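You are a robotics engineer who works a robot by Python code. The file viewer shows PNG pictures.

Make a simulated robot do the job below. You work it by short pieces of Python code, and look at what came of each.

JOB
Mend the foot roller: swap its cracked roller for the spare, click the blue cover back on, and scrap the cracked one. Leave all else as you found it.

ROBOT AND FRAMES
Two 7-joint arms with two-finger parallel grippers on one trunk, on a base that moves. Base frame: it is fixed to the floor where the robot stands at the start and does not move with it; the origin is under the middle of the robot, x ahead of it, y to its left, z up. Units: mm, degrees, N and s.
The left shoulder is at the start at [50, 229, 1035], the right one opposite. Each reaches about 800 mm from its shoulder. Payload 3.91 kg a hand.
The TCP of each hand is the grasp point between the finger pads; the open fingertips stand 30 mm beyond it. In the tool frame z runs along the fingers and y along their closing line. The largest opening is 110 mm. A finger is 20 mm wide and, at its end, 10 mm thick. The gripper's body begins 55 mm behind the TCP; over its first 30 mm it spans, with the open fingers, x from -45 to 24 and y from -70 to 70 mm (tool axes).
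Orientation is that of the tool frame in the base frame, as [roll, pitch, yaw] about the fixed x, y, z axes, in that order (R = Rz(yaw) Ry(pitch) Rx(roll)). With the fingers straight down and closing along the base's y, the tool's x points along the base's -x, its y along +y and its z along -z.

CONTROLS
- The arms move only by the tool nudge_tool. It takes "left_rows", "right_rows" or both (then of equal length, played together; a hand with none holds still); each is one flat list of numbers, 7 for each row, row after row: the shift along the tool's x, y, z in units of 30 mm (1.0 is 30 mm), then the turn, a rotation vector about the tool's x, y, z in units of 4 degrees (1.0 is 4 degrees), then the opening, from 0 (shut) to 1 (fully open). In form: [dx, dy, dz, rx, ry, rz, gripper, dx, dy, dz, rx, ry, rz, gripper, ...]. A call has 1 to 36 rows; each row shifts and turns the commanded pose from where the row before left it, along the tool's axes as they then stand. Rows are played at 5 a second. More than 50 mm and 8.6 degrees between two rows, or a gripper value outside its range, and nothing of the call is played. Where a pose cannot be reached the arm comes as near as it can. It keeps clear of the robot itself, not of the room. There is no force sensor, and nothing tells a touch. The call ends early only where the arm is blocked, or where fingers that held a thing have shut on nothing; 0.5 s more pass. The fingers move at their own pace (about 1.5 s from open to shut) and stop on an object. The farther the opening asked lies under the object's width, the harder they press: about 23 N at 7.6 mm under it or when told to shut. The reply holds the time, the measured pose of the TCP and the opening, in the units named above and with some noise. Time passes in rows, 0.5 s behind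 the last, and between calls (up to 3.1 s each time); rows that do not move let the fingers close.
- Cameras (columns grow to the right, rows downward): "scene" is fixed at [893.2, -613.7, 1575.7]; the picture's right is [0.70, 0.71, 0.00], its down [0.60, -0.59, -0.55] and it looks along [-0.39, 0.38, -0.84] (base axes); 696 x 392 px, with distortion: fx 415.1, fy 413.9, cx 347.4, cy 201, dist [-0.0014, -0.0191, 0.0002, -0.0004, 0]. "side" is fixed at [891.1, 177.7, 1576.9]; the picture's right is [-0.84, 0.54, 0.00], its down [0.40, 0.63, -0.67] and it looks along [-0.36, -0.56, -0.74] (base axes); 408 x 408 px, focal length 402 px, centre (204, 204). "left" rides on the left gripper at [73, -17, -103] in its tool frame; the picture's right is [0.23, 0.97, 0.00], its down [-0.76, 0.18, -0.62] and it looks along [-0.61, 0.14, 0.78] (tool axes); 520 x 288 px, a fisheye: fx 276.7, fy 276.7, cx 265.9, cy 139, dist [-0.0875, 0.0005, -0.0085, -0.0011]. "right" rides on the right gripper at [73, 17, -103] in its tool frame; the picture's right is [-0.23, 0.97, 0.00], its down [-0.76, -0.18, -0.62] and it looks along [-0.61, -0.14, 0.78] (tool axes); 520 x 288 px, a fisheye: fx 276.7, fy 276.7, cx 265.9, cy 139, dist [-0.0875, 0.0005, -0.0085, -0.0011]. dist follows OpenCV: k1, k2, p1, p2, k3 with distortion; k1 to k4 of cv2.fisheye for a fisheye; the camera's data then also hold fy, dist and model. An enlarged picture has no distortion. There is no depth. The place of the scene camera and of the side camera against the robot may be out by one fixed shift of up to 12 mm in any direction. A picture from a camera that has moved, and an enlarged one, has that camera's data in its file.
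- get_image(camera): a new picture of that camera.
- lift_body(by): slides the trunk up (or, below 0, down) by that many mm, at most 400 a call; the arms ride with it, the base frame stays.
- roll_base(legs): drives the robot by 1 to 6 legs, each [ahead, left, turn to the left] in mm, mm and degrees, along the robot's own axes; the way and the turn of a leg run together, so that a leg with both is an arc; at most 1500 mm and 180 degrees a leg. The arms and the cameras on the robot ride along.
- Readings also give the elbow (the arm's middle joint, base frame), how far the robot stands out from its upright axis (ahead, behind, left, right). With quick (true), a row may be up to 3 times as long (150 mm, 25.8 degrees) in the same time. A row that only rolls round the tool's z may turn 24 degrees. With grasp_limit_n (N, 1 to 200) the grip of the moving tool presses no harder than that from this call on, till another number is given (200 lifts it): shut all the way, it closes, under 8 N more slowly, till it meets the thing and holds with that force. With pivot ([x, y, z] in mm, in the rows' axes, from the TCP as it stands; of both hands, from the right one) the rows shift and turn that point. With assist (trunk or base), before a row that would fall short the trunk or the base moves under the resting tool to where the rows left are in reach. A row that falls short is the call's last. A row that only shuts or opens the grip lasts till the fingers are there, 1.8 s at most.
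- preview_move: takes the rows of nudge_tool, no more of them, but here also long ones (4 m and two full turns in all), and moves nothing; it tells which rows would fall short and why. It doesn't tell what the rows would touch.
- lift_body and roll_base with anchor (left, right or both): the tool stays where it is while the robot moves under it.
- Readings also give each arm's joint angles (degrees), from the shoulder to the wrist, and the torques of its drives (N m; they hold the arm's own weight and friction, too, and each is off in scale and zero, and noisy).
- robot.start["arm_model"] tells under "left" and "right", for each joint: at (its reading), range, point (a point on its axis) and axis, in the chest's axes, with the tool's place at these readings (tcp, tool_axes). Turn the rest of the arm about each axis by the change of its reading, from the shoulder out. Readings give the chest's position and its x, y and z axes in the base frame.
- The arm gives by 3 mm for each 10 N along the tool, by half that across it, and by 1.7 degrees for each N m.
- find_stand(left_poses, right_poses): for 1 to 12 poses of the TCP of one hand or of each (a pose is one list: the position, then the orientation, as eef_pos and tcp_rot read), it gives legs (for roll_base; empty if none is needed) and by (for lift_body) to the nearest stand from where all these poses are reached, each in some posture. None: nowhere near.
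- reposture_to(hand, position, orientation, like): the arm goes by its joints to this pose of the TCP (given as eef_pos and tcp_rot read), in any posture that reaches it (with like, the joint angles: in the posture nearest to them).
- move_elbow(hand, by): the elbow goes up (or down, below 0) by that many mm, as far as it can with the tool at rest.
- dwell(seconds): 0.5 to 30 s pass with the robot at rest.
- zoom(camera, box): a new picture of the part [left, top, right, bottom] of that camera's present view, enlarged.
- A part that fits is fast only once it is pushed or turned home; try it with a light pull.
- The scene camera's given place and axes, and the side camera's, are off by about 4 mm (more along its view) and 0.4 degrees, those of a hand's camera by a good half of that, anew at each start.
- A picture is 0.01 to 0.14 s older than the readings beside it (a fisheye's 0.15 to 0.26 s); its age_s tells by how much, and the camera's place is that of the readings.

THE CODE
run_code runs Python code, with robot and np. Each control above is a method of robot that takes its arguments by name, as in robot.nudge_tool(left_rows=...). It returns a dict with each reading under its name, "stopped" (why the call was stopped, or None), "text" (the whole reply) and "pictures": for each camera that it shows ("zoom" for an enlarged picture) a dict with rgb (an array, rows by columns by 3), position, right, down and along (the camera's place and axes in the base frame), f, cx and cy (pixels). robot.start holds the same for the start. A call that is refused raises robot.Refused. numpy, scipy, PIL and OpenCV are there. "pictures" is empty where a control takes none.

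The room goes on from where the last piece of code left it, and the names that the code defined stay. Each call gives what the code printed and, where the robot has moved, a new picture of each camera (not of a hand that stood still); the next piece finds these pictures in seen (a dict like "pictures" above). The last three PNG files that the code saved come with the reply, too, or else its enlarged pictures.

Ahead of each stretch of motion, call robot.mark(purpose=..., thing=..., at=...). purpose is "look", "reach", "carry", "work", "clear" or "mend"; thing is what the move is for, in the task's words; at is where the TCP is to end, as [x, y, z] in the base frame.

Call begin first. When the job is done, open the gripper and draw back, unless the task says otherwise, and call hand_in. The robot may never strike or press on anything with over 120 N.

Request:
begin()

```text
The code runs in /workdir/runs/start0.
t: 0.0
left_eef_pos: [463.0, 5.7, 1044.8]
left_tcp_rot: [180.0, 0.0, -180.0]
left_finger_gap: 109.9
left_joint angles: [108.8, 9.8, -79.4, 74.3, -75.2, 107.8, -111.5]
left_joint torques: [12.6, 2.43, 5.49, -0.15, -0.06, 0.01, 0.03]
left_elbow: [340.7, 261.5, 1137.6]
right_eef_pos: [314.4, -362.9, 1030.7]
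right_tcp_rot: [179.9, 0.0, -180.0]
right_finger_gap: 109.9
right_joint angles: [5.9, 115.1, 16.9, 117.6, 123.1, -97.1, 32.2]
right_joint torques: [3.85, 11.75, 5.86, -2.75, -0.03, -0.01, -0.02]
right_elbow: [57.9, -507.1, 1171.1]
trunk travel left (down, up): [-255.0, 248.0]
robot x, y, heading: [-1.5, 0.4, -0.2]
stands out: [508.0, 295.0, 328.0, 580.0]
chest position: [-0.1, 0.3, 1036.3]
chest axes: [[1.0, 0.0, 0.0], [0.0, 1.0, 0.0], [0.0, 0.0, 1.0]]
at 0 s; pictures: scene, right, left, side
```

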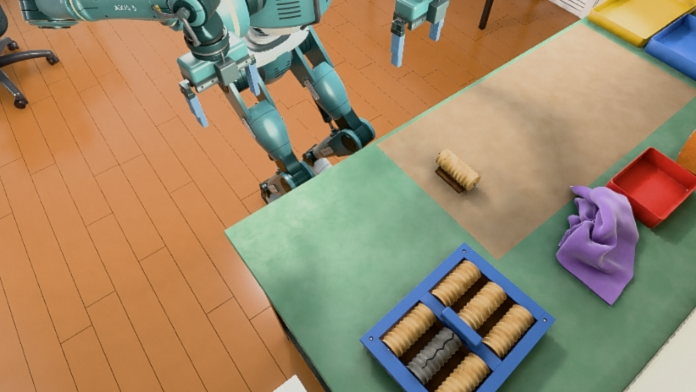

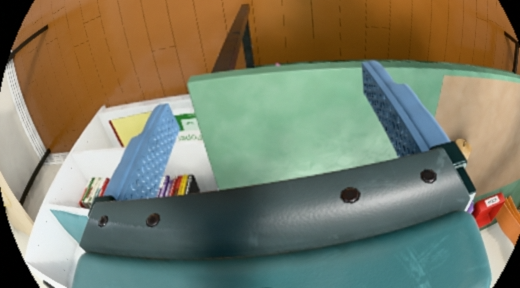

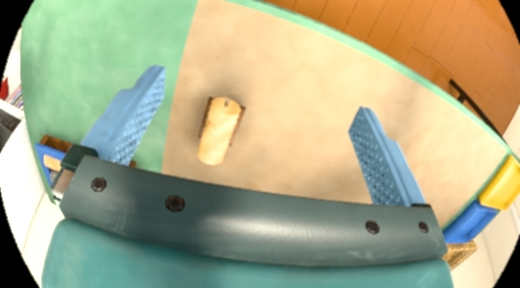

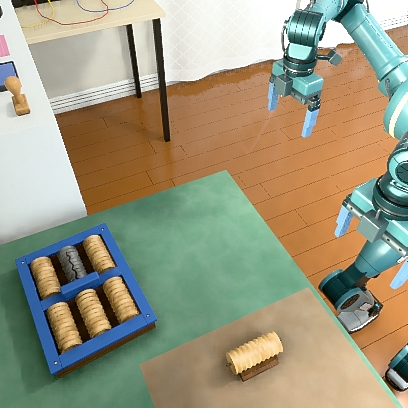

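```python
import numpy as np, cv2
from PIL import Image
print(robot.start.keys())
print(robot.start['text'])
print(robot.start['arm_model'])
for k,p in robot.start['pictures'].items():
    print(k,{a:b for a,b in p.items() if a!='rgb'})
z1=robot.zoom(camera='scene',box=[350,232,570,392])
z2=robot.zoom(camera='side',box=[0,210,180,390])
z3=robot.zoom(camera='scene',box=[536,0,696,240])
for z in (z1,z2,z3):
    p=z['pictures']['zoom'];print(p['rgb'].shape,{a:b for a,b in p.items() if a!='rgb'})
```

```text
dict_keys(['stopped', 'text', 't', 'left_eef_pos', 'left_tcp_rot', 'left_finger_gap', 'left_joint angles', 'left_joint torques', 'left_elbow', 'right_eef_pos', 'right_tcp_rot', 'right_finger_gap', 'right_joint angles', 'right_joint torques', 'right_elbow', 'trunk travel left (down, up)', 'robot x, y, heading', 'stands out', 'chest position', 'chest axes', 'pictures', 'arm_model'])
t: 0.0
left_eef_pos: [463.0, 5.7, 1044.8]
left_tcp_rot: [180.0, 0.0, -180.0]
left_finger_gap: 109.9
left_joint angles: [108.8, 9.8, -79.4, 74.3, -75.2, 107.8, -111.5]
left_joint torques: [12.6, 2.43, 5.49, -0.15, -0.06, 0.01, 0.03]
left_elbow: [340.7, 261.5, 1137.6]
right_eef_pos: [314.4, -362.9, 1030.7]
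right_tcp_rot: [179.9, 0.0, -180.0]
right_finger_gap: 109.9
right_joint angles: [5.9, 115.1, 16.9, 117.6, 123.1, -97.1, 32.2]
right_joint torques: [3.85, 11.75, 5.86, -2.75, -0.03, -0.01, -0.02]
right_elbow: [57.9, -507.1, 1171.1]
trunk travel left (down, up): [-255.0, 248.0]
robot x, y, heading: [-1.5, 0.4, -0.2]
stands out: [508.0, 295.0, 328.0, 580.0]
chest position: [-0.1, 0.3, 1036.3]
chest axes: [[1.0, 0.0, 0.0], [0.0, 1.0, 0.0], [0.0, 0.0, 1.0]]
{'left': {'at': [108.76, 9.84, -79.42, 74.31, -75.19, 107.76, -111.46], 'range': [[-66.0, 170.0], [-23.0, 147.0], [-147.0, 147.0], [2.0, 144.0], [-164.0, 164.0], [-115.0, 115.0], [-172.0, 172.0]], 'point': [[50.0, 164.6, 0.0], [50.0, 229.0, 0.0], [136.8, 244.9, 29.5], [341.2, 262.6, 102.8], [392.1, 186.0, 136.9], [463.2, 5.2, 199.2], [463.2, 5.2, 144.2]], 'axis': [[0.0, -1.0, 0.0], [-0.3216, 0.0, 0.9469], [-0.9329, -0.1709, -0.3169], [0.3459, -0.1809, -0.9207], [-0.3485, 0.8863, -0.305], [0.9306, 0.3659, 0.0001], [-0.0001, 0.0001, 1.0]], 'slides': [False, False, False, False, False, False, False], 'tcp': [463.2, 5.2, 9.2], 'tool_axes': [[-1.0, -0.0001, -0.0001], [-0.0001, 1.0, -0.0001], [0.0001, -0.0001, -1.0]]}, 'right': {'at': [5.93, 115.11, 16.93, 117.63, 123.07, -97.11, 32.23], 'range': [[-66.0, 170.0], [-23.0, 147.0], [-147.0, 147.0], [2.0, 144.0], [-164.0, 164.0], [-115.0, 115.0], [-172.0, 172.0]], 'point': [[50.0, -164.6, 0.0], [50.0, -229.0, 0.0], [45.9, -313.2, 39.3], [54.9, -507.2, 138.1], [143.2, -471.3, 160.8], [314.4, -363.3, 186.2], [314.5, -363.3, 131.2]], 'axis': [[0.0, -1.0, 0.0], [-0.9946, 0.0, -0.1034], [-0.0439, -0.9055, 0.4221], [-0.3792, 0.406, 0.8315], [0.8392, 0.5294, 0.1242], [0.5336, -0.8458, 0.0], [0.0004, 0.0002, -1.0]], 'slides': [False, False, False, False, False, False, False], 'tcp': [314.5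, -363.3, -3.8], 'tool_axes': [[-1.0, -0.0004, -0.0004], [-0.0004, 1.0, 0.0002], [0.0004, 0.0002, -1.0]]}}
scene {'position': array([ 893.2, -613.7, 1575.7]), 'right': array([0.7034, 0.7108, 0.    ]), 'down': array([ 0.5953, -0.5891, -0.5465]), 'along': array([-0.3884,  0.3844, -0.8375]), 'f': 415.1, 'cx': 347.4, 'cy': 201.0, 'fy': 413.9, 'dist': array([-0.0014, -0.0191,  0.0002, -0.0004,  0.    ]), 'model': 'radial', 'age_s': 0.073}
right {'position': array([ 241.9, -347.1, 1134.4]), 'right': array([2.268e-01, 9.739e-01, 7.000e-04]), 'down': array([ 0.7619, -0.1779,  0.6227]), 'along': array([ 0.6066, -0.1407, -0.7825]), 'f': 276.7, 'cx': 265.9, 'cy': 139.0, 'fy': 276.7, 'dist': array([-0.0875,  0.0005, -0.0085, -0.0011]), 'model': 'fisheye', 'age_s': 0.224}
left {'position': array([ 390.4,  -11.6, 1146.9]), 'right': array([-0.2262,  0.9741,  0.0011]), 'down': array([0.7625, 0.1763, 0.6225]), 'along': array([ 0.6061,  0.1416, -0.7827]), 'f': 276.7, 'cx': 265.9, 'cy': 139.0, 'fy': 276.7, 'dist': array([-0.0875,  0.0005, -0.0085, -0.0011]), 'model': 'fisheye', 'age_s': 0.166}
side {'position': array([ 891.1,  177.7, 1576.9]), 'right': array([-0.8429,  0.538 ,  0.    ]), 'down': array([ 0.4   ,  0.6266, -0.6689]), 'along': array([-0.3599, -0.5638, -0.7434]), 'f': 402.3, 'cx': 204.0, 'cy': 204.0, 'age_s': 0.073}
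(390, 696, 3) {'position': array([ 893.2, -613.7, 1575.7]), 'right': array([0.7034, 0.7108, 0.    ]), 'down': array([ 0.5953, -0.5891, -0.5465]), 'along': array([-0.3884,  0.3844, -0.8375]), 'f': 1000.8, 'cx': 74.7, 'cy': -75.0, 'age_s': 0.073}
(408, 408, 3) {'position': array([ 891.1,  177.7, 1576.9]), 'right': array([-0.8429,  0.538 ,  0.    ]), 'down': array([ 0.4   ,  0.6266, -0.6689]), 'along': array([-0.3599, -0.5638, -0.7434]), 'f': 911.9, 'cx': 462.4, 'cy': -13.6, 'age_s': 0.073}
(390, 696, 3) {'position': array([ 893.2, -613.7, 1575.7]), 'right': array([0.7034, 0.7108, 0.    ]), 'down': array([ 0.5953, -0.5891, -0.5465]), 'along': array([-0.3884,  0.3844, -0.8375]), 'f': 658.7, 'cx': 108.8, 'cy': 326.7, 'age_s': 0.073}
at 0 s; pictures: 002_zoom.png, 003_zoom.png, 004_zoom.png
```

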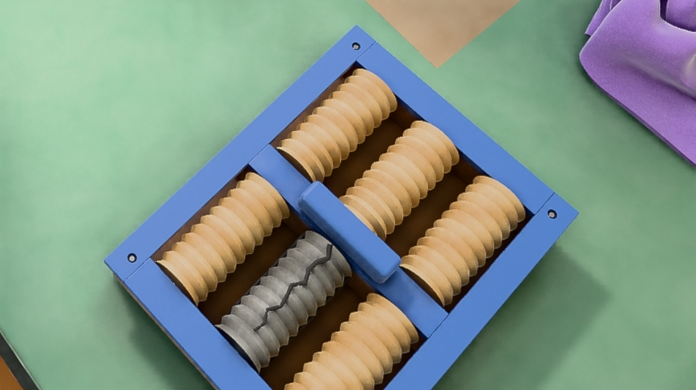

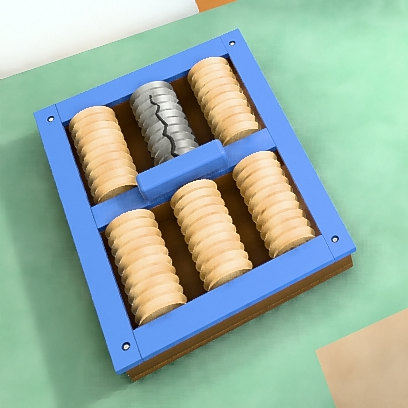

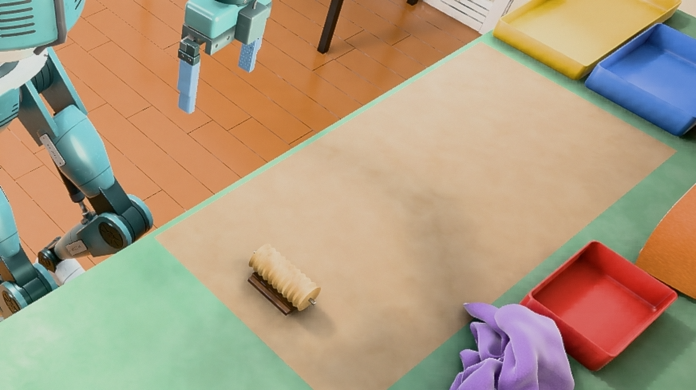

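```python
Z={}
def zoom(name,cam,box):
    z=robot.zoom(camera=cam,box=box); Z[name]=z['pictures']['zoom']; return Z[name]
Z['sc_fr']=z1['pictures']['zoom'];Z['si_fr']=z2['pictures']['zoom']
zoom('r_bin','right',[450,170,520,250])
zoom('sc_bins','scene',[586,0,696,90])
zoom('sc_red','scene',[586,120,696,240])
```

```text
at 0 s; pictures: 005_zoom.png, 006_zoom.png, 007_zoom.png
```

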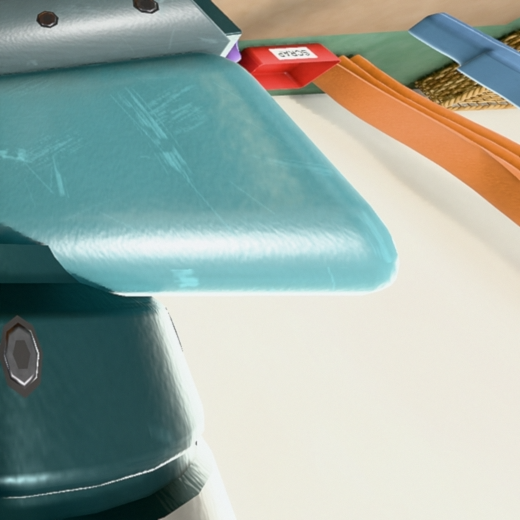

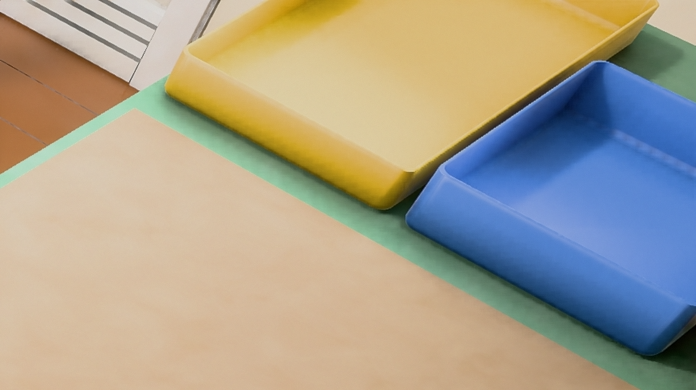

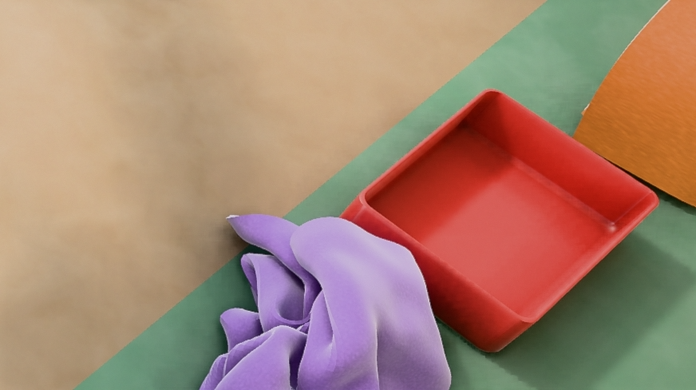

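```python
zoom('sc_sp','scene',[410,138,510,202])
zoom('si_sp','side',[216,318,292,394])
zoom('l_sp','left',[170,85,280,175])
```

```text
at 0 s; pictures: 008_zoom.png, 009_zoom.png, 010_zoom.png
```

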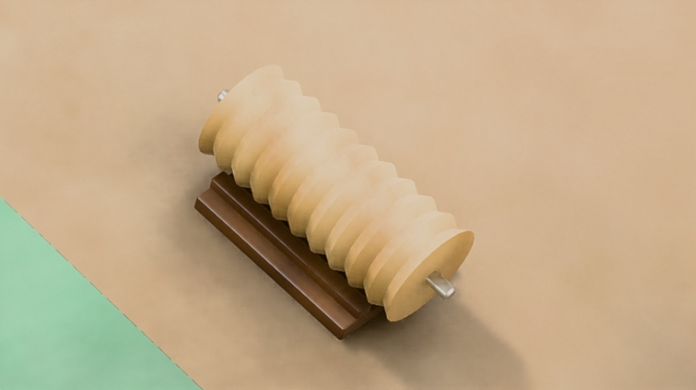

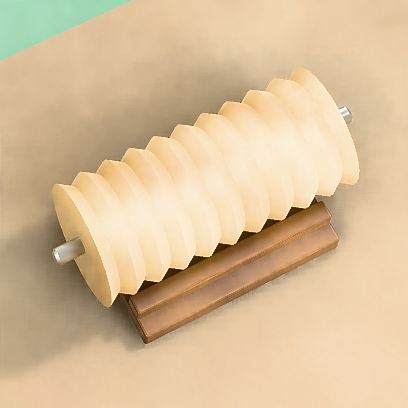

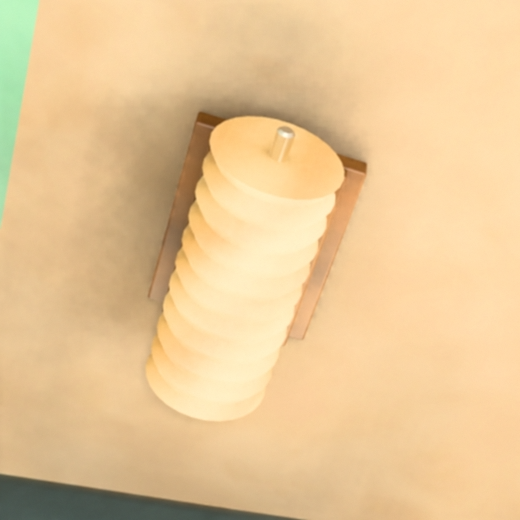

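```python
def ray(p,u,v):
    f=p['f']; fy=p.get('fy',f)
    x=(u-p['cx'])/f; y=(v-p['cy'])/fy
    if 'dist' in p:
        K=np.array([[f,0,p['cx']],[0,fy,p['cy']],[0,0,1.]])
        pt=np.array([[[u,v]]],float)
        if p['model']=='fisheye': x,y=cv2.fisheye.undistortPoints(pt,K,np.array(p['dist'],float))[0,0]
        else: x,y=cv2.undistortPoints(pt,K,np.array(p['dist'],float))[0,0]
    d=np.array(p['along'])+x*np.array(p['right'])+y*np.array(p['down'])
    return np.array(p['position'],float),d/np.linalg.norm(d)
def tri(*obs):
    A=np.zeros((3,3));b=np.zeros(3);R=[]
    for p,u,v in obs:
        if isinstance(p,str): p=Z[p]
        o,d=ray(p,u,v);M=np.eye(3)-np.outer(d,d);A+=M;b+=M@o;R.append((o,M))
    X=np.linalg.solve(A,b)
    return X.round(1),[round(float(np.linalg.norm(M@(X-o))),1) for o,M in R]
def onz(p,u,v,z):
    if isinstance(p,str): p=Z[p]
    o,d=ray(p,u,v);return (o+d*(z-o[2])/d[2]).round(1)
def proj(p,X):
    if isinstance(p,str): p=Z[p]
    d=np.array(X,float)-p['position'];c=np.array([d@p['right'],d@p['down'],d@p['along']])
    f=p['f']; fy=p.get('fy',f)
    if 'dist' in p:
        K=np.array([[f,0,p['cx']],[0,fy,p['cy']],[0,0,1.]])
        if p['model']=='fisheye': return cv2.fisheye.projectPoints(c.reshape(1,1,3),np.zeros(3),np.zeros(3),K,np.array(p['dist'],float))[0].ravel()
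        return cv2.projectPoints(c.reshape(1,1,3),np.zeros(3),np.zeros(3),K,np.array(p['dist'],float))[0].ravel()
    return np.array([p['cx']+f*c[0]/c[2],p['cy']+fy*c[1]/c[2]])
print('spare far pin',tri(('sc_sp',449,293),('si_sp',57,256)))
print('spare near pin',tri(('sc_sp',220,95),('si_sp',350,113),('l_sp',286,133)))
print('pins',tri(('sc_fr',356.5,46),('si_fr',335.5,239)),tri(('sc_fr',552,214),('si_fr',126,346)),tri(('sc_fr',132,258),('si_fr',232.5,43)))
S=robot.start['pictures']
print('mat corners',tri((S['scene'],378,145),(S['side'],309,287),(S['right'],443,76)),tri(('sc_fr',437,67),('si_fr',315,349)))
print('table corner',tri((S['scene'],225,231),(S['side'],226,170),(S['right'],188,81)))
zoom('r_lab','right',[478,190,508,215])
zoom('sc_c1','scene',[400,290,510,360])
zoom('si_c1','side',[45,240,115,310])
```

```text
spare far pin (array([711.9, -32.8, 819.5]), [5.1, 5.1])
spare near pin (array([592.5, -17.8, 817.8]), [5.5, 4.9, 1.1])
pins (array([ 791.1, -193. ,  836. ]), [5.1, 5.1]) (array([ 976.5, -202.2,  834.9]), [5.2, 5.2]) (array([ 779.6, -446.9,  834.1]), [4.4, 4.4])
mat corners (array([453. , -84.1, 784.3]), [9.8, 8.1, 6.2]) (array([ 845.9, -134.9,  791.1]), [5.1, 5.1])
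table corner (array([ 386.7, -496.6,  782.1]), [6.2, 4.8, 2.8])
at 0 s; pictures: 011_zoom.png, 012_zoom.png, 013_zoom.png
```

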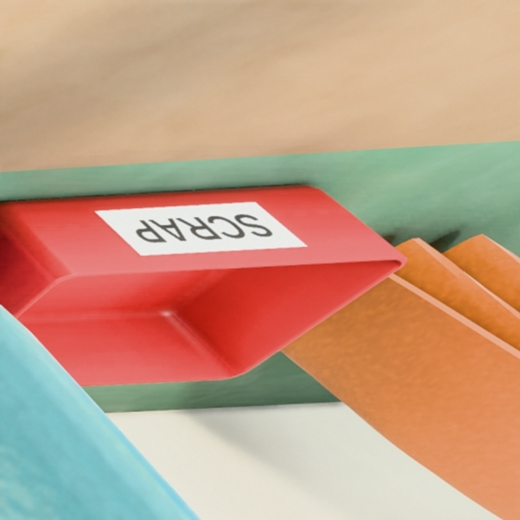

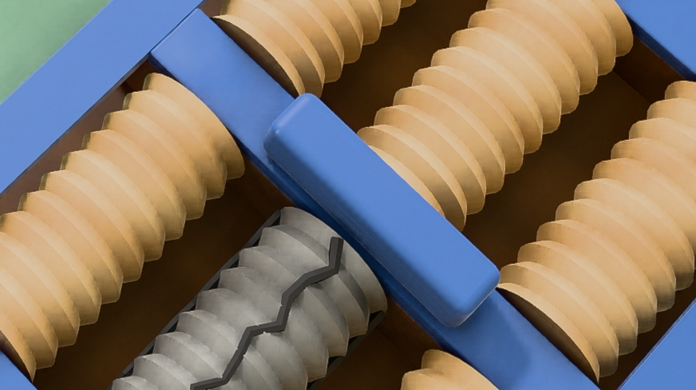

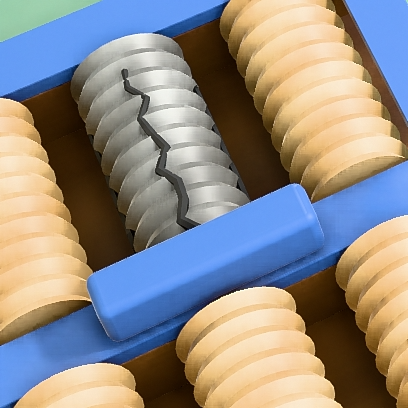

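```python
zoom('sc_rf','scene',[165,55,285,135])
zoom('sc_lf','scene',[365,5,475,75])
zoom('si_rf','side',[255,70,330,145])
```

```text
at 0 s; pictures: 014_zoom.png, 015_zoom.png, 016_zoom.png
```

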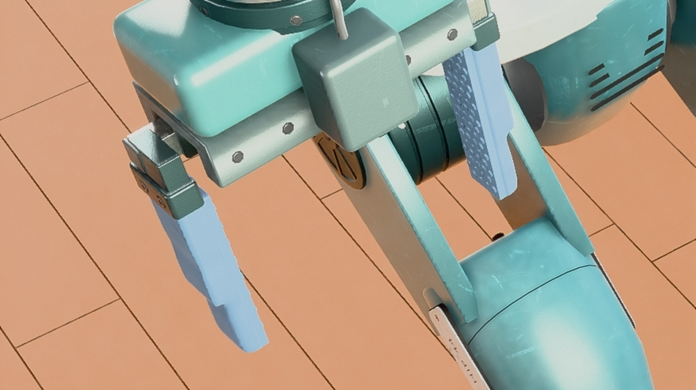

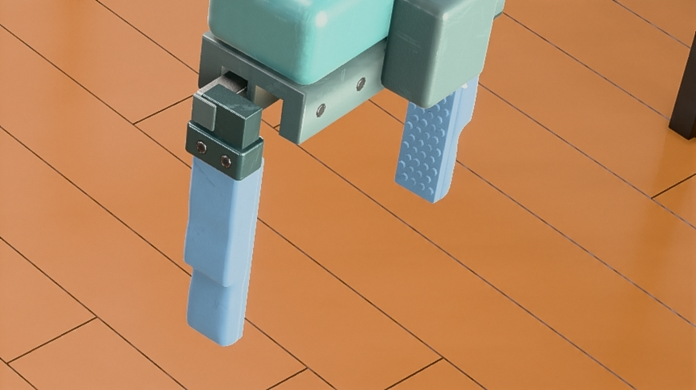

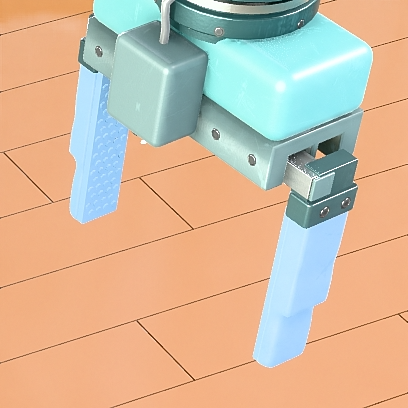

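```python
zoom('si_lf','side',[318,200,408,290])
zoom('r_f1','right',[110,85,210,185])
zoom('r_f2','right',[340,45,460,165])
```

```text
at 0 s; pictures: 017_zoom.png, 018_zoom.png, 019_zoom.png
```

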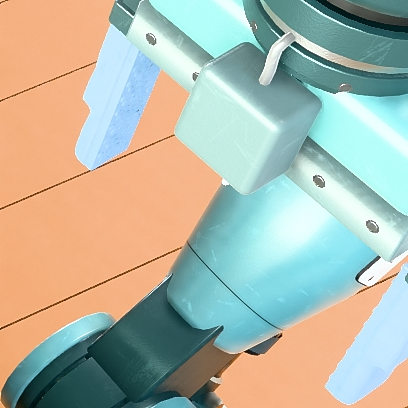

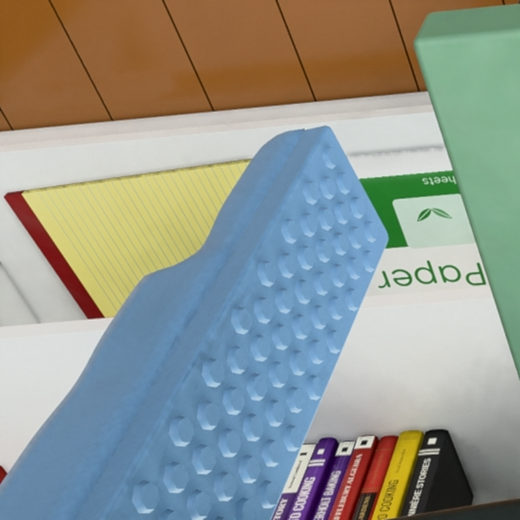

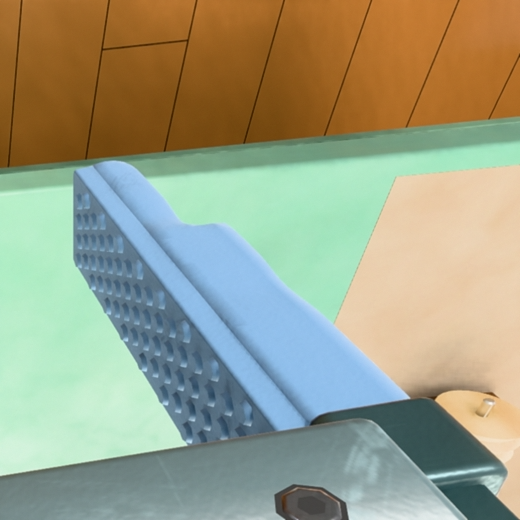

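```python
from scipy.spatial.transform import Rotation as Rot
def Rm(rpy): return Rot.from_euler('xyz',rpy,degrees=True).as_matrix()
st=robot.start
def tips(r,h):
    P=np.array(r[h+'_eef_pos']);R=Rm(r[h+'_tcp_rot']);g=r[h+'_finger_gap']/2
    return {(sx,sy):P+R@np.array([10*sx,sy*g,30]) for sx in(-1,1) for sy in(-1,1)}
for n,h in [('sc_rf','right'),('sc_lf','left'),('si_rf','right'),('si_lf','left'),('r_f1','right'),('r_f2','right')]:
    print(n,{k:proj(n,v).round(0).tolist() for k,v in tips(st,h).items()},Z[n]['f'])
zoom('l_f1','left',[100,50,200,150])
zoom('l_f2','left',[325,90,425,190])
zoom('l_fr','left',[20,120,100,200])
```

```text
sc_rf {(-1, -1): [267.0, 349.0], (-1, 1): [493.0, 209.0], (1, -1): [238.0, 322.0], (1, 1): [463.0, 185.0]} 2005.9
sc_lf {(-1, -1): [231.0, 343.0], (-1, 1): [418.0, 212.0], (1, -1): [191.0, 318.0], (1, 1): [378.0, 190.0]} 2284.9
si_rf {(-1, -1): [78.0, 244.0], (-1, 1): [245.0, 377.0], (1, -1): [113.0, 230.0], (1, 1): [282.0, 361.0]} 2188.5
si_lf {(-1, -1): [86.0, 192.0], (-1, 1): [315.0, 407.0], (1, -1): [124.0, 170.0], (1, 1): [354.0, 380.0]} 1823.8
r_f1 {(-1, -1): [409.0, 226.0], (-1, 1): [1175.0, 75.0], (1, -1): [348.0, 110.0], (1, 1): [1176.0, -68.0]} 1117.9
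r_f2 {(-1, -1): [-426.0, 355.0], (-1, 1): [75.0, 256.0], (1, -1): [-466.0, 279.0], (1, 1): [76.0, 163.0]} 731.2
at 0 s; pictures: 020_zoom.png, 021_zoom.png, 022_zoom.png
```

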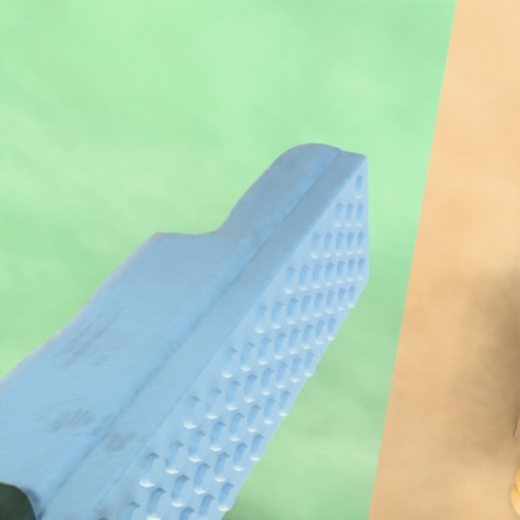

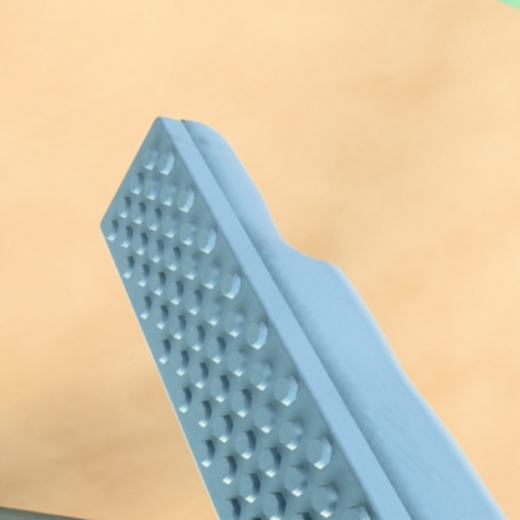

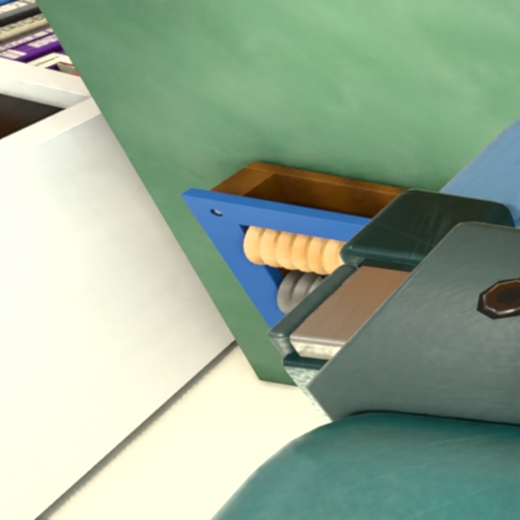

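```python
zoom('sc_tc','scene',[205,130,405,245])
zoom('si_tc','side',[195,160,335,300])
zoom('sc_h','scene',[430,296,500,350])
```

```text
at 0 s; pictures: 023_zoom.png, 024_zoom.png, 025_zoom.png
```

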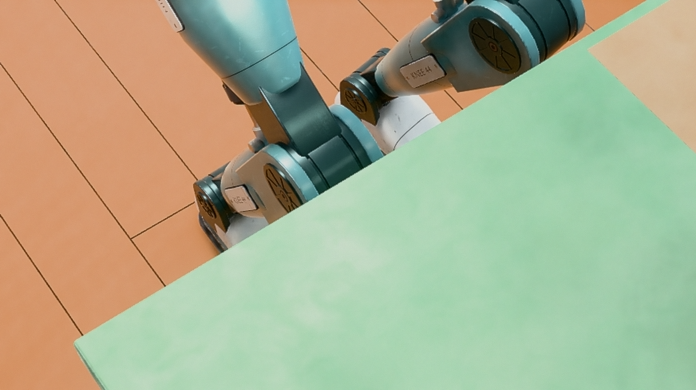

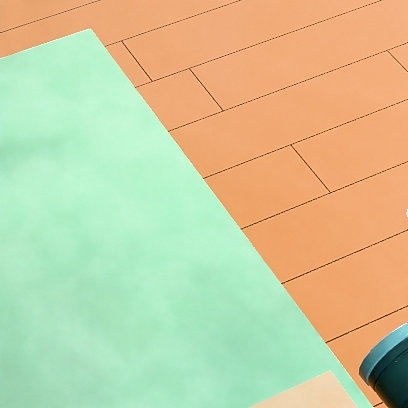

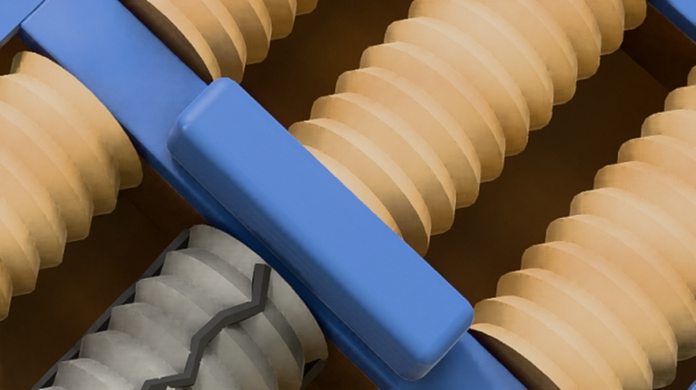

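```python
zoom('si_k1','side',[30,335,90,395])
zoom('si_k2','side',[115,290,175,350])
zoom('sc_k1','scene',[345,320,425,380])
```

```text
at 0 s; pictures: 026_zoom.png, 027_zoom.png, 028_zoom.png
```

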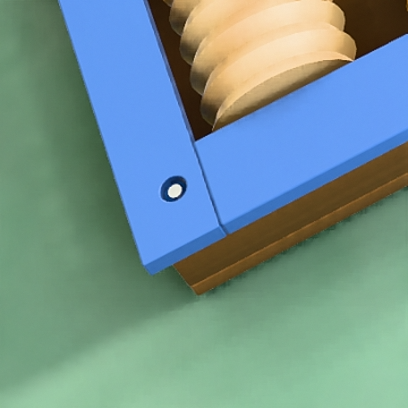

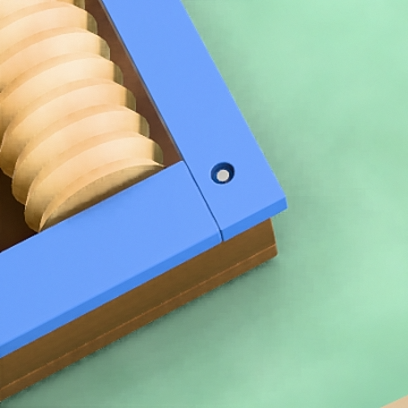

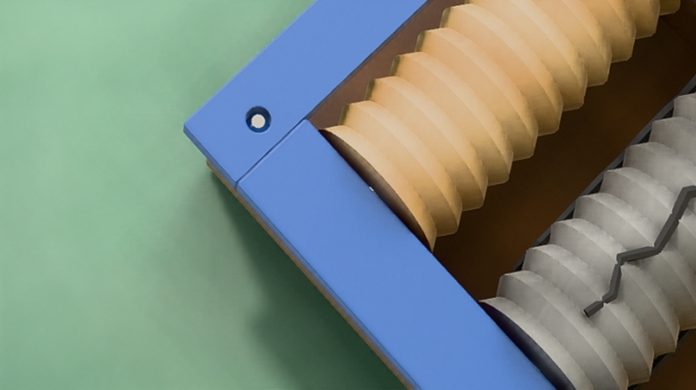

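```python
from scipy.optimize import least_squares
def camof(n): return {'sc':'scene','si':'side','r':'right','l':'left'}[n.split('_')[0]]
tr=tips(st,'right');tl=tips(st,'left')
known=[('r_f1',329,126,tr[1,-1]),('r_f1',389,238,tr[-1,-1]),('r_f2',75,169,tr[1,1]),('r_f2',73,263,tr[-1,1]),
('l_f1',367,155,tl[1,-1]),('l_f1',370,278,tl[-1,-1]),('l_f2',159,116,tl[1,1]),('l_f2',100,226,tl[-1,1]),
('sc_rf',269,342,tr[-1,-1]),('sc_rf',500,200,tr[-1,1]),('sc_rf',470,175,tr[1,1]),
('sc_lf',243,335,tl[-1,-1]),('sc_lf',434,204,tl[-1,1]),('sc_lf',395,181,tl[1,1]),
('si_rf',83,223,tr[-1,-1]),('si_rf',117,210,tr[1,-1]),('si_rf',252,358,tr[-1,1]),
('si_lf',91,171,tl[-1,-1]),('si_lf',127,150,tl[1,-1]),('si_lf',324,387,tl[-1,1])]
ties={'tablec':[('sc_tc',74,342),('si_tc',91,28),('r_f1',415,41)],
'matc':[('sc_tc',587,50),('si_tc',331,371),('r_f2',396,176)],
'matfar':[('sc_fr',437,67),('si_fr',315,349)],
'spfar':[('sc_sp',449,293),('si_sp',57,256)],
'spnear':[('sc_sp',221,96),('si_sp',349,113),('l_sp',286,133)],
'holeNL':[('sc_fr',356,46),('si_k2',222.5,173)],
'holeFL':[('sc_fr',552.5,214),('si_k1',174,189)],
'holeNR':[('sc_k1',258.5,119.5),('si_fr',232.5,43),('l_fr',216,212)],
'cNR':[('sc_k1',184,125),('si_fr',239,29),('l_fr',183,194)],
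'cNL':[('sc_fr',358,25),('si_k2',286,197)],
'cFL':[('sc_fr',579,213),('si_k1',143,265)],
}
cams=['scene','side','right','left']
def corr(p,c):
    q=dict(p);R=Rot.from_rotvec(np.radians(c[3:])).as_matrix()
    q['position']=np.array(p['position'])+c[:3]
    for k in('right','down','along'):q[k]=R@np.array(p[k])
    return q
names=list(ties)
X0=np.array([tri(*ties[n])[0] for n in names])
def res(x):
    C={c:x[6*i:6*i+6] for i,c in enumerate(cams)};sh=x[24:27];X=x[27:].reshape(-1,3);r=[]
    for n,u,v,P in known:
        p=corr(Z[n],C[camof(n)]);d=np.linalg.norm(P-p['position'])
        r+=list((proj(p,P)-[u,v])*d/p['f']/(0.5 if camof(n) in('left','right') else 1.0))
    for n,P in zip(names,X):
        for m,u,v in ties[n]:
            p=corr(Z[m],C[camof(m)]);r+=list((proj(p,P)-[u,v])/(1.0 if p['f']<1500 else 2))
    for c in cams[:2]: r+=list((C[c][:3]-sh)/4)+list(C[c][3:]/0.35)
    for c in cams[2:]: r+=list(C[c][:3]/2)+list(C[c][3:]/0.2)
    r+=list(sh/6)
    r+=[(X[0,2]-X[1,2]+0.5)/1,(X[1,2]-X[2,2])/0.3]
    zc=X[5:,2];r+=list((zc-zc.mean())/0.3)
    r+=[(X[3,2]-X[4,2])/0.5]
    return np.array(r)
s=least_squares(res,np.r_[np.zeros(27),X0.ravel()])
print(s.cost,np.abs(s.fun).max())
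CC={c:s.x[6*i:6*i+6] for i,c in enumerate(cams)}
for c in cams:print(c,CC[c].round(2))
print(s.x[24:27])
PT=dict(zip(names,s.x[27:].reshape(-1,3)))
for n in names:print(n,PT[n].round(1))
```

```text
20.749534790260277 1.551268795160334
scene [-1.9   0.86 -9.12  0.04  0.2   0.21]
side [ 0.76  3.35 -5.71 -0.03 -0.25  0.04]
right [ 0.    0.66 -3.1   0.26 -0.13  0.14]
left [-0.65  1.7  -2.82  0.02  0.28 -0.01]
[-0.46865913  1.72570196 -6.06687258]
tablec [ 388.  -496.5  778.2]
matc [451.  -83.7 779.3]
matfar [ 844.6 -133.3  779.4]
spfar [709.9 -31.4 809.5]
spnear [591.8 -16.7 809.6]
holeNL [ 790.1 -192.4  826.5]
holeFL [ 975.9 -200.3  826.5]
holeNR [ 778.9 -446.2  826.6]
cNR [ 765.8 -460.9  826.4]
cNL [ 778.5 -175.7  826.6]
cFL [ 989.4 -185.3  826.5]
at 0 s; pictures: none, as the robot has not moved
```

```python
Zraw=dict(Z)
for n in list(Z): Z[n]=corr(Zraw[n],CC[camof(n)])
def zoom(name,cam,box):
    z=robot.zoom(camera=cam,box=box); p=z['pictures']['zoom'];Zraw[name]=p
    if cam in('scene','side'): Z[name]=corr(p,CC[cam])
    else: Z[name]=hcorr(p,cam,z if cam+'_tcp_rot' in z else last)
    return Z[name]
def hcorr(p,h,r):
    R=Rm(r[h+'_tcp_rot'])@Rm(st[h+'_tcp_rot']).T
    return corr(p,np.r_[R@CC[h][:3],R@CC[h][3:]])
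last=st
print(z1.keys())
Z['sc_0']=corr(S['scene'],CC['scene']);Z['si_0']=corr(S['side'],CC['side'])
C0=(PT['holeFL']+PT['holeNR'])/2;yaw0=-2.5
RF=Rm([0,0,yaw0])
def loc(X): return (RF.T@(np.array(X)-[C0[0],C0[1],0])).round(1)
def W(x,y,z): return RF@np.array([x,y,z],float)+[C0[0],C0[1],0]
print('C0',C0)
for n,a,b in [('hNL',(224,76),(298,183)),('hFL',(475,309),(0,0))]:pass
# handle corners (top): near-left, near-right, far-left, far-right
for n,a,b in [('NL',(225,79),(321,227)),('NR',(178,124),(299,184)),('FL',(472,311),(112,323)),('FR',(419,362),(89,277))]:
    X,e=tri(('sc_h',*a),('si_c1',*b));print(n,X,loc(X),e)
# crack points
for a,b in [(('sc_k1',590,312),('si_c1',125,72)),(('sc_k1',621,257),('si_c1',141,119))]:
    X,e=tri(a,b);print('crack',X,loc(X),e)
for uv in [(489,88),(660,199),(529,323),(360,194)]:
    print('bin',[onz('sc_red',*uv,z) for z in(820,830,840)])
print('bin corner',tri(('sc_red',489,89),('r_lab',406,260)),tri(('sc_red',360,194),('r_lab',68,274)),tri(('sc_red',659,199),('r_lab',240,377)))
print('bin bottom',onz('sc_red',493,352,779.3))
print('cloth',[onz('sc_0',*uv,785) for uv in[(572,188),(557,257),(612,304),(635,270)]])
print('base bottom',loc(onz('si_k1',198,296,779.3)),loc(onz('si_k2',277,255,779.3)),loc(onz('l_fr',253,161,779.3)))
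print('inner cover corners',loc(onz('si_k1',195,141,826.5)),loc(onz('si_k2',184,160,826.5)),loc(onz('sc_k1',306,119,826.5)),loc(onz('sc_c1',151,52,826.5)),loc(onz('sc_c1',197,8,826.5)))
```

```text
dict_keys(['stopped', 'text', '2.41 times; it has an f, cx and cy of its own', 'pictures'])
C0 [ 877.39374643 -323.23675058  826.56245189]
NL [ 838.8 -311.6  842.2] [-39.1   9.9 842.2] [0.3, 0.3]
NR [ 838.4 -330.3  845.6] [-38.6  -8.8 845.6] [0.1, 0.1]
FL [ 915.2 -314.8  842.3] [ 37.4  10.1 842.3] [0.5, 0.5]
FR [ 914.5 -334.6  845.2] [ 37.6  -9.7 845.2] [0.8, 0.8]
crack [ 874.  -421.7  833.5] [  0.9 -98.5 833.5] [0.2, 0.2]
crack [ 873.5 -403.5  826.3] [-4.000e-01 -8.040e+01  8.263e+02] [2.9, 2.9]
bin [array([934.1, 349.2, 820. ]), array([933.5, 336.3, 830. ]), array([933. , 323.4, 840. ])]
bin [array([1060.8,  333.9,  820. ]), array([1058.5,  321.2,  830. ]), array([1056.2,  308.5,  840. ])]
bin [array([1039. ,  169.2,  820. ]), array([1037. ,  158.7,  830. ]), array([1035. ,  148.2,  840. ])]
bin [array([912.8, 189.8, 820. ]), array([912.5, 179.1, 830. ]), array([912.2, 168.3, 840. ])]
bin corner (array([934.1, 342. , 825.3]), [0.4, 0.4]) (array([912.8, 184.3, 824.1]), [0.7, 0.7]) (array([1059.3,  330.9,  823.9]), [1.5, 1.5])
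bin bottom [1039.5  171.5  779.3]
cloth [array([861.5, 139.7, 785. ]), array([927.9, -42.3, 785. ]), array([1056.1,  -56. ,  785. ]), array([1056. ,   45.5,  785. ])]
base bottom [102.2 136.1 779.3] [-101.4  135.7  779.3] [ -98.7 -140.2  779.3]
inner cover corners [ 84.4 117.1 826.5] [-84.8 117.3 826.5] [ -84.6 -117.2  826.5] [-84.7 -11.5 826.5] [-84.8  11.4 826.5]
at 0 s; pictures: none, as the robot has not moved
```

```python
def circ(c,ax,r,n=48):
    ax=np.array(ax,float);ax/=np.linalg.norm(ax);u=np.cross(ax,[0,0,1]) if abs(ax[2])<0.9 else np.cross(ax,[1,0,0]);u/=np.linalg.norm(u);v=np.cross(ax,u)
    return [np.array(c)+r*(np.cos(t)*u+np.sin(t)*v) for t in np.linspace(0,2*np.pi,n)]
def overlay(n,polys,fn,sc=2,col=(255,0,0)):
    p=Z[n] if isinstance(n,str) else n
    im=cv2.resize(np.ascontiguousarray(p['rgb']),None,fx=sc,fy=sc,interpolation=cv2.INTER_CUBIC)
    for P in polys:
        uv=np.array([proj(p,x) for x in P]);uv=((uv+0.0)*sc*16).astype(np.int32)
        cv2.polylines(im,[uv],False,col,1,cv2.LINE_AA,4)
    Image.fromarray(im).save(fn)
spc=(PT['spfar']+PT['spnear'])/2;spa=PT['spfar']-PT['spnear'];print(spc,np.linalg.norm(spa),np.degrees(np.arctan2(spa[1],spa[0])));spa/=np.linalg.norm(spa)
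# fit a circle to the spare's end faces
def fitc(obs,c0,ax):
    def r(x):
        out=[]
        for n,u,v in obs:
            o,d=ray(Z[n],u,v);t=((x[:3]-o)@ax)/(d@ax);out.append(np.linalg.norm(o+t*d-x[:3])-x[3])
        return out
    s=least_squares(r,np.r_[c0,21]);return s.x.round(1),s.fun.round(1)
print(fitc([('sc_sp',473,233),('sc_sp',388,319),('sc_sp',414,264),('sc_sp',455,232),('si_sp',54,186),('si_sp',110,306),('si_sp',95,245),('si_sp',58,217)],spc+48*spa,spa))
print(fitc([('l_sp',210,138),('l_sp',344,175),('l_sp',255,116),('l_sp',300,199),('sc_sp',279,66),('sc_sp',200,150),('si_sp',300,67),('si_sp',358,175)],spc-48*spa,spa))
ay=RF[:,1]
polys=[circ(W(x,y,811.5),ay,21) for x in(-60,0,60) for y in(-113,-16,16,113)]
polys.append([W(x,y,846.5) for x,y in[(-40,-11),(40,-11),(40,11),(-40,11),(-40,-11)]])
overlay('sc_fr',polys,'a.png');overlay('si_fr',polys,'b.png',3)
```

```text
[650.87785555 -24.05529339 809.54008449] 119.00237210152136 -7.07981616761311
(array([700.3, -30.9, 810.6,  22.1]), array([-0.1, -0.2,  2.6,  0.7, -1.6,  1. , -2.6,  0.1]))
(array([601. , -17.8, 809.5,  21.7]), array([ 0.3, -0.1,  0.4, -0. ,  0.6, -0.4, -0.3, -0.4]))
at 0 s; pictures: a.png, b.png
```

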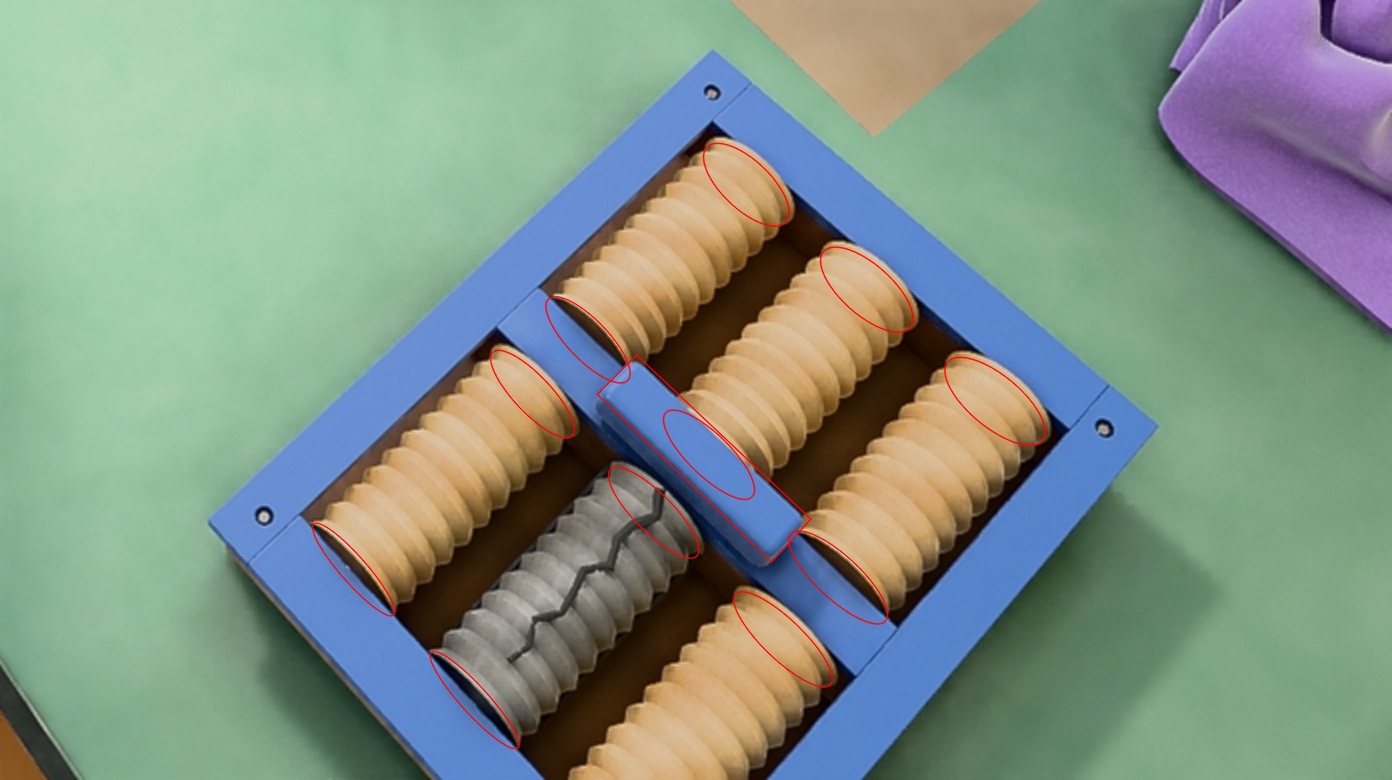

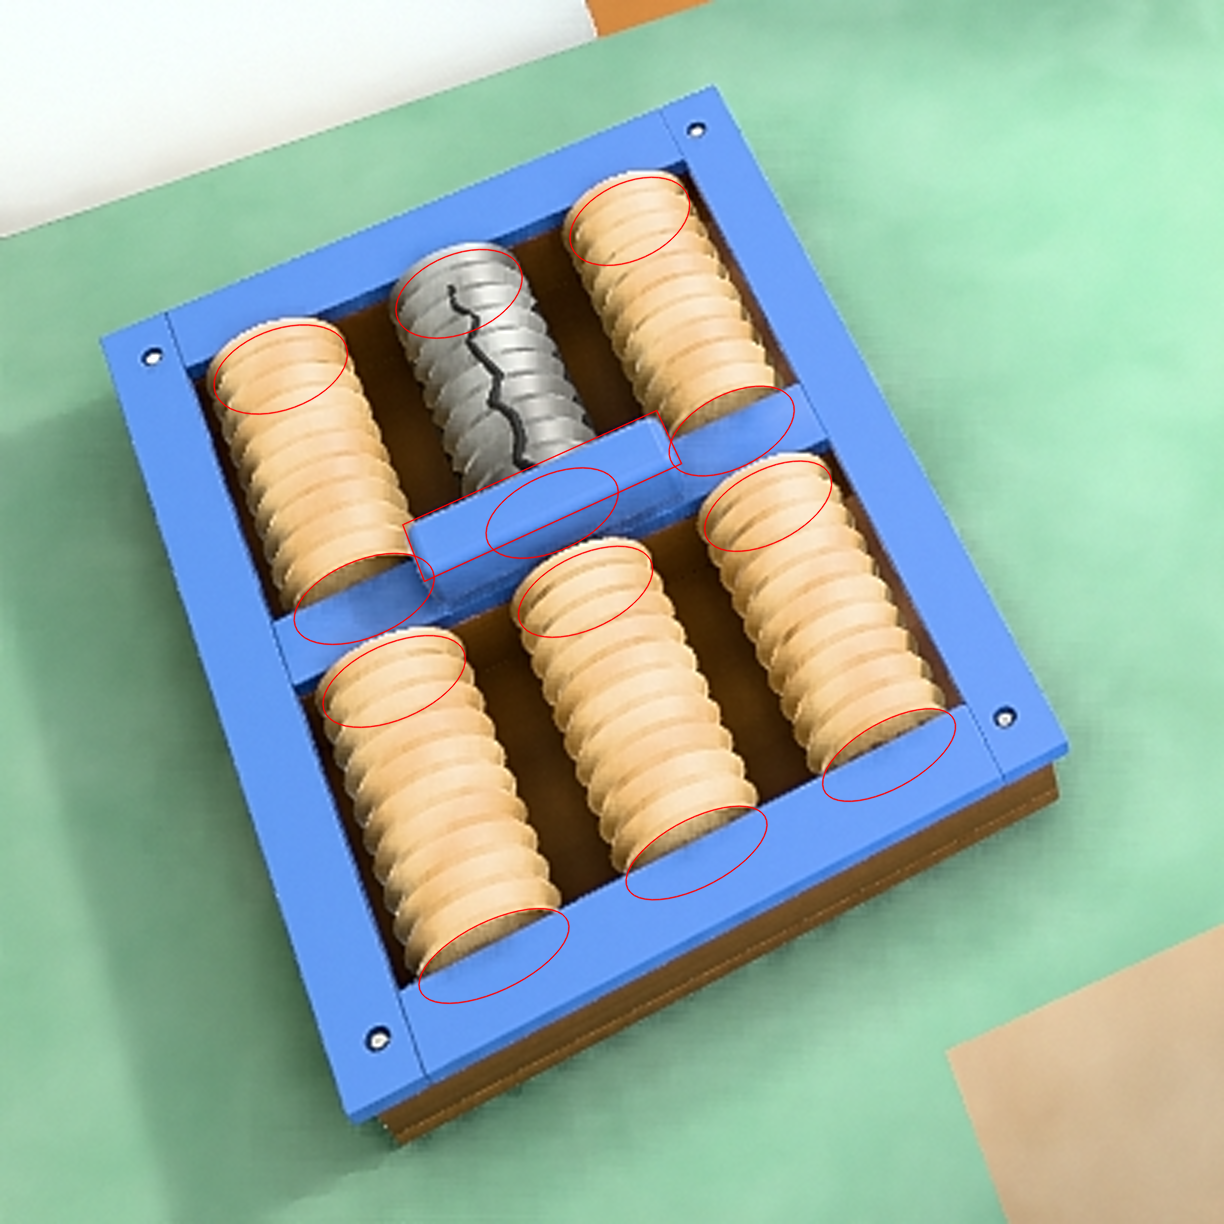

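```python
def down(yaw): return [180.,0.,((180+yaw+180)%360)-180]
cov=list(W(0,0,866));crk=list(W(0,-64.5,834));spr=[650.9,-24.1,831.5];binp=[986,253,850]
def fs(**k):
    try:
        r=robot.find_stand(**k);print(r['text'])
    except Exception as e: print('ERR',e)
fs(right_poses=[cov+down(-2.5),crk+down(87.5),spr+down(-7)])
fs(right_poses=[cov+down(-2.5),crk+down(87.5),spr+down(-7)],left_poses=[crk+down(-92.5)])
fs(left_poses=[cov+down(-2.5)],right_poses=[crk+down(87.5),spr+down(-7)])
fs(right_poses=[cov+down(-2.5)],left_poses=[crk+down(-92.5),spr+down(-7)])
fs(left_poses=[binp+down(0)])
fs(left_poses=[[960,230,850]+down(0)])
zoom('sc_body','scene',[180,0,420,210])
zoom('si_body','side',[288,230,408,408])
zoom('sc_low','scene',[200,280,400,392])
```

```text
legs: [[225.0, -150.0, 0.0], [0.0, 0.0, 30.0]]
by: 0.0
legs: None
by: None
legs: None
by: None
legs: None
by: None
legs: [[300.0, 375.0, 0.0], [0.0, 0.0, -90.0]]
by: 0.0
legs: [[225.0, 150.0, 0.0], [0.0, 0.0, -60.0]]
by: 0.0
at 0 s; pictures: scene, side, 035_zoom.png, 036_zoom.png, 037_zoom.png
```

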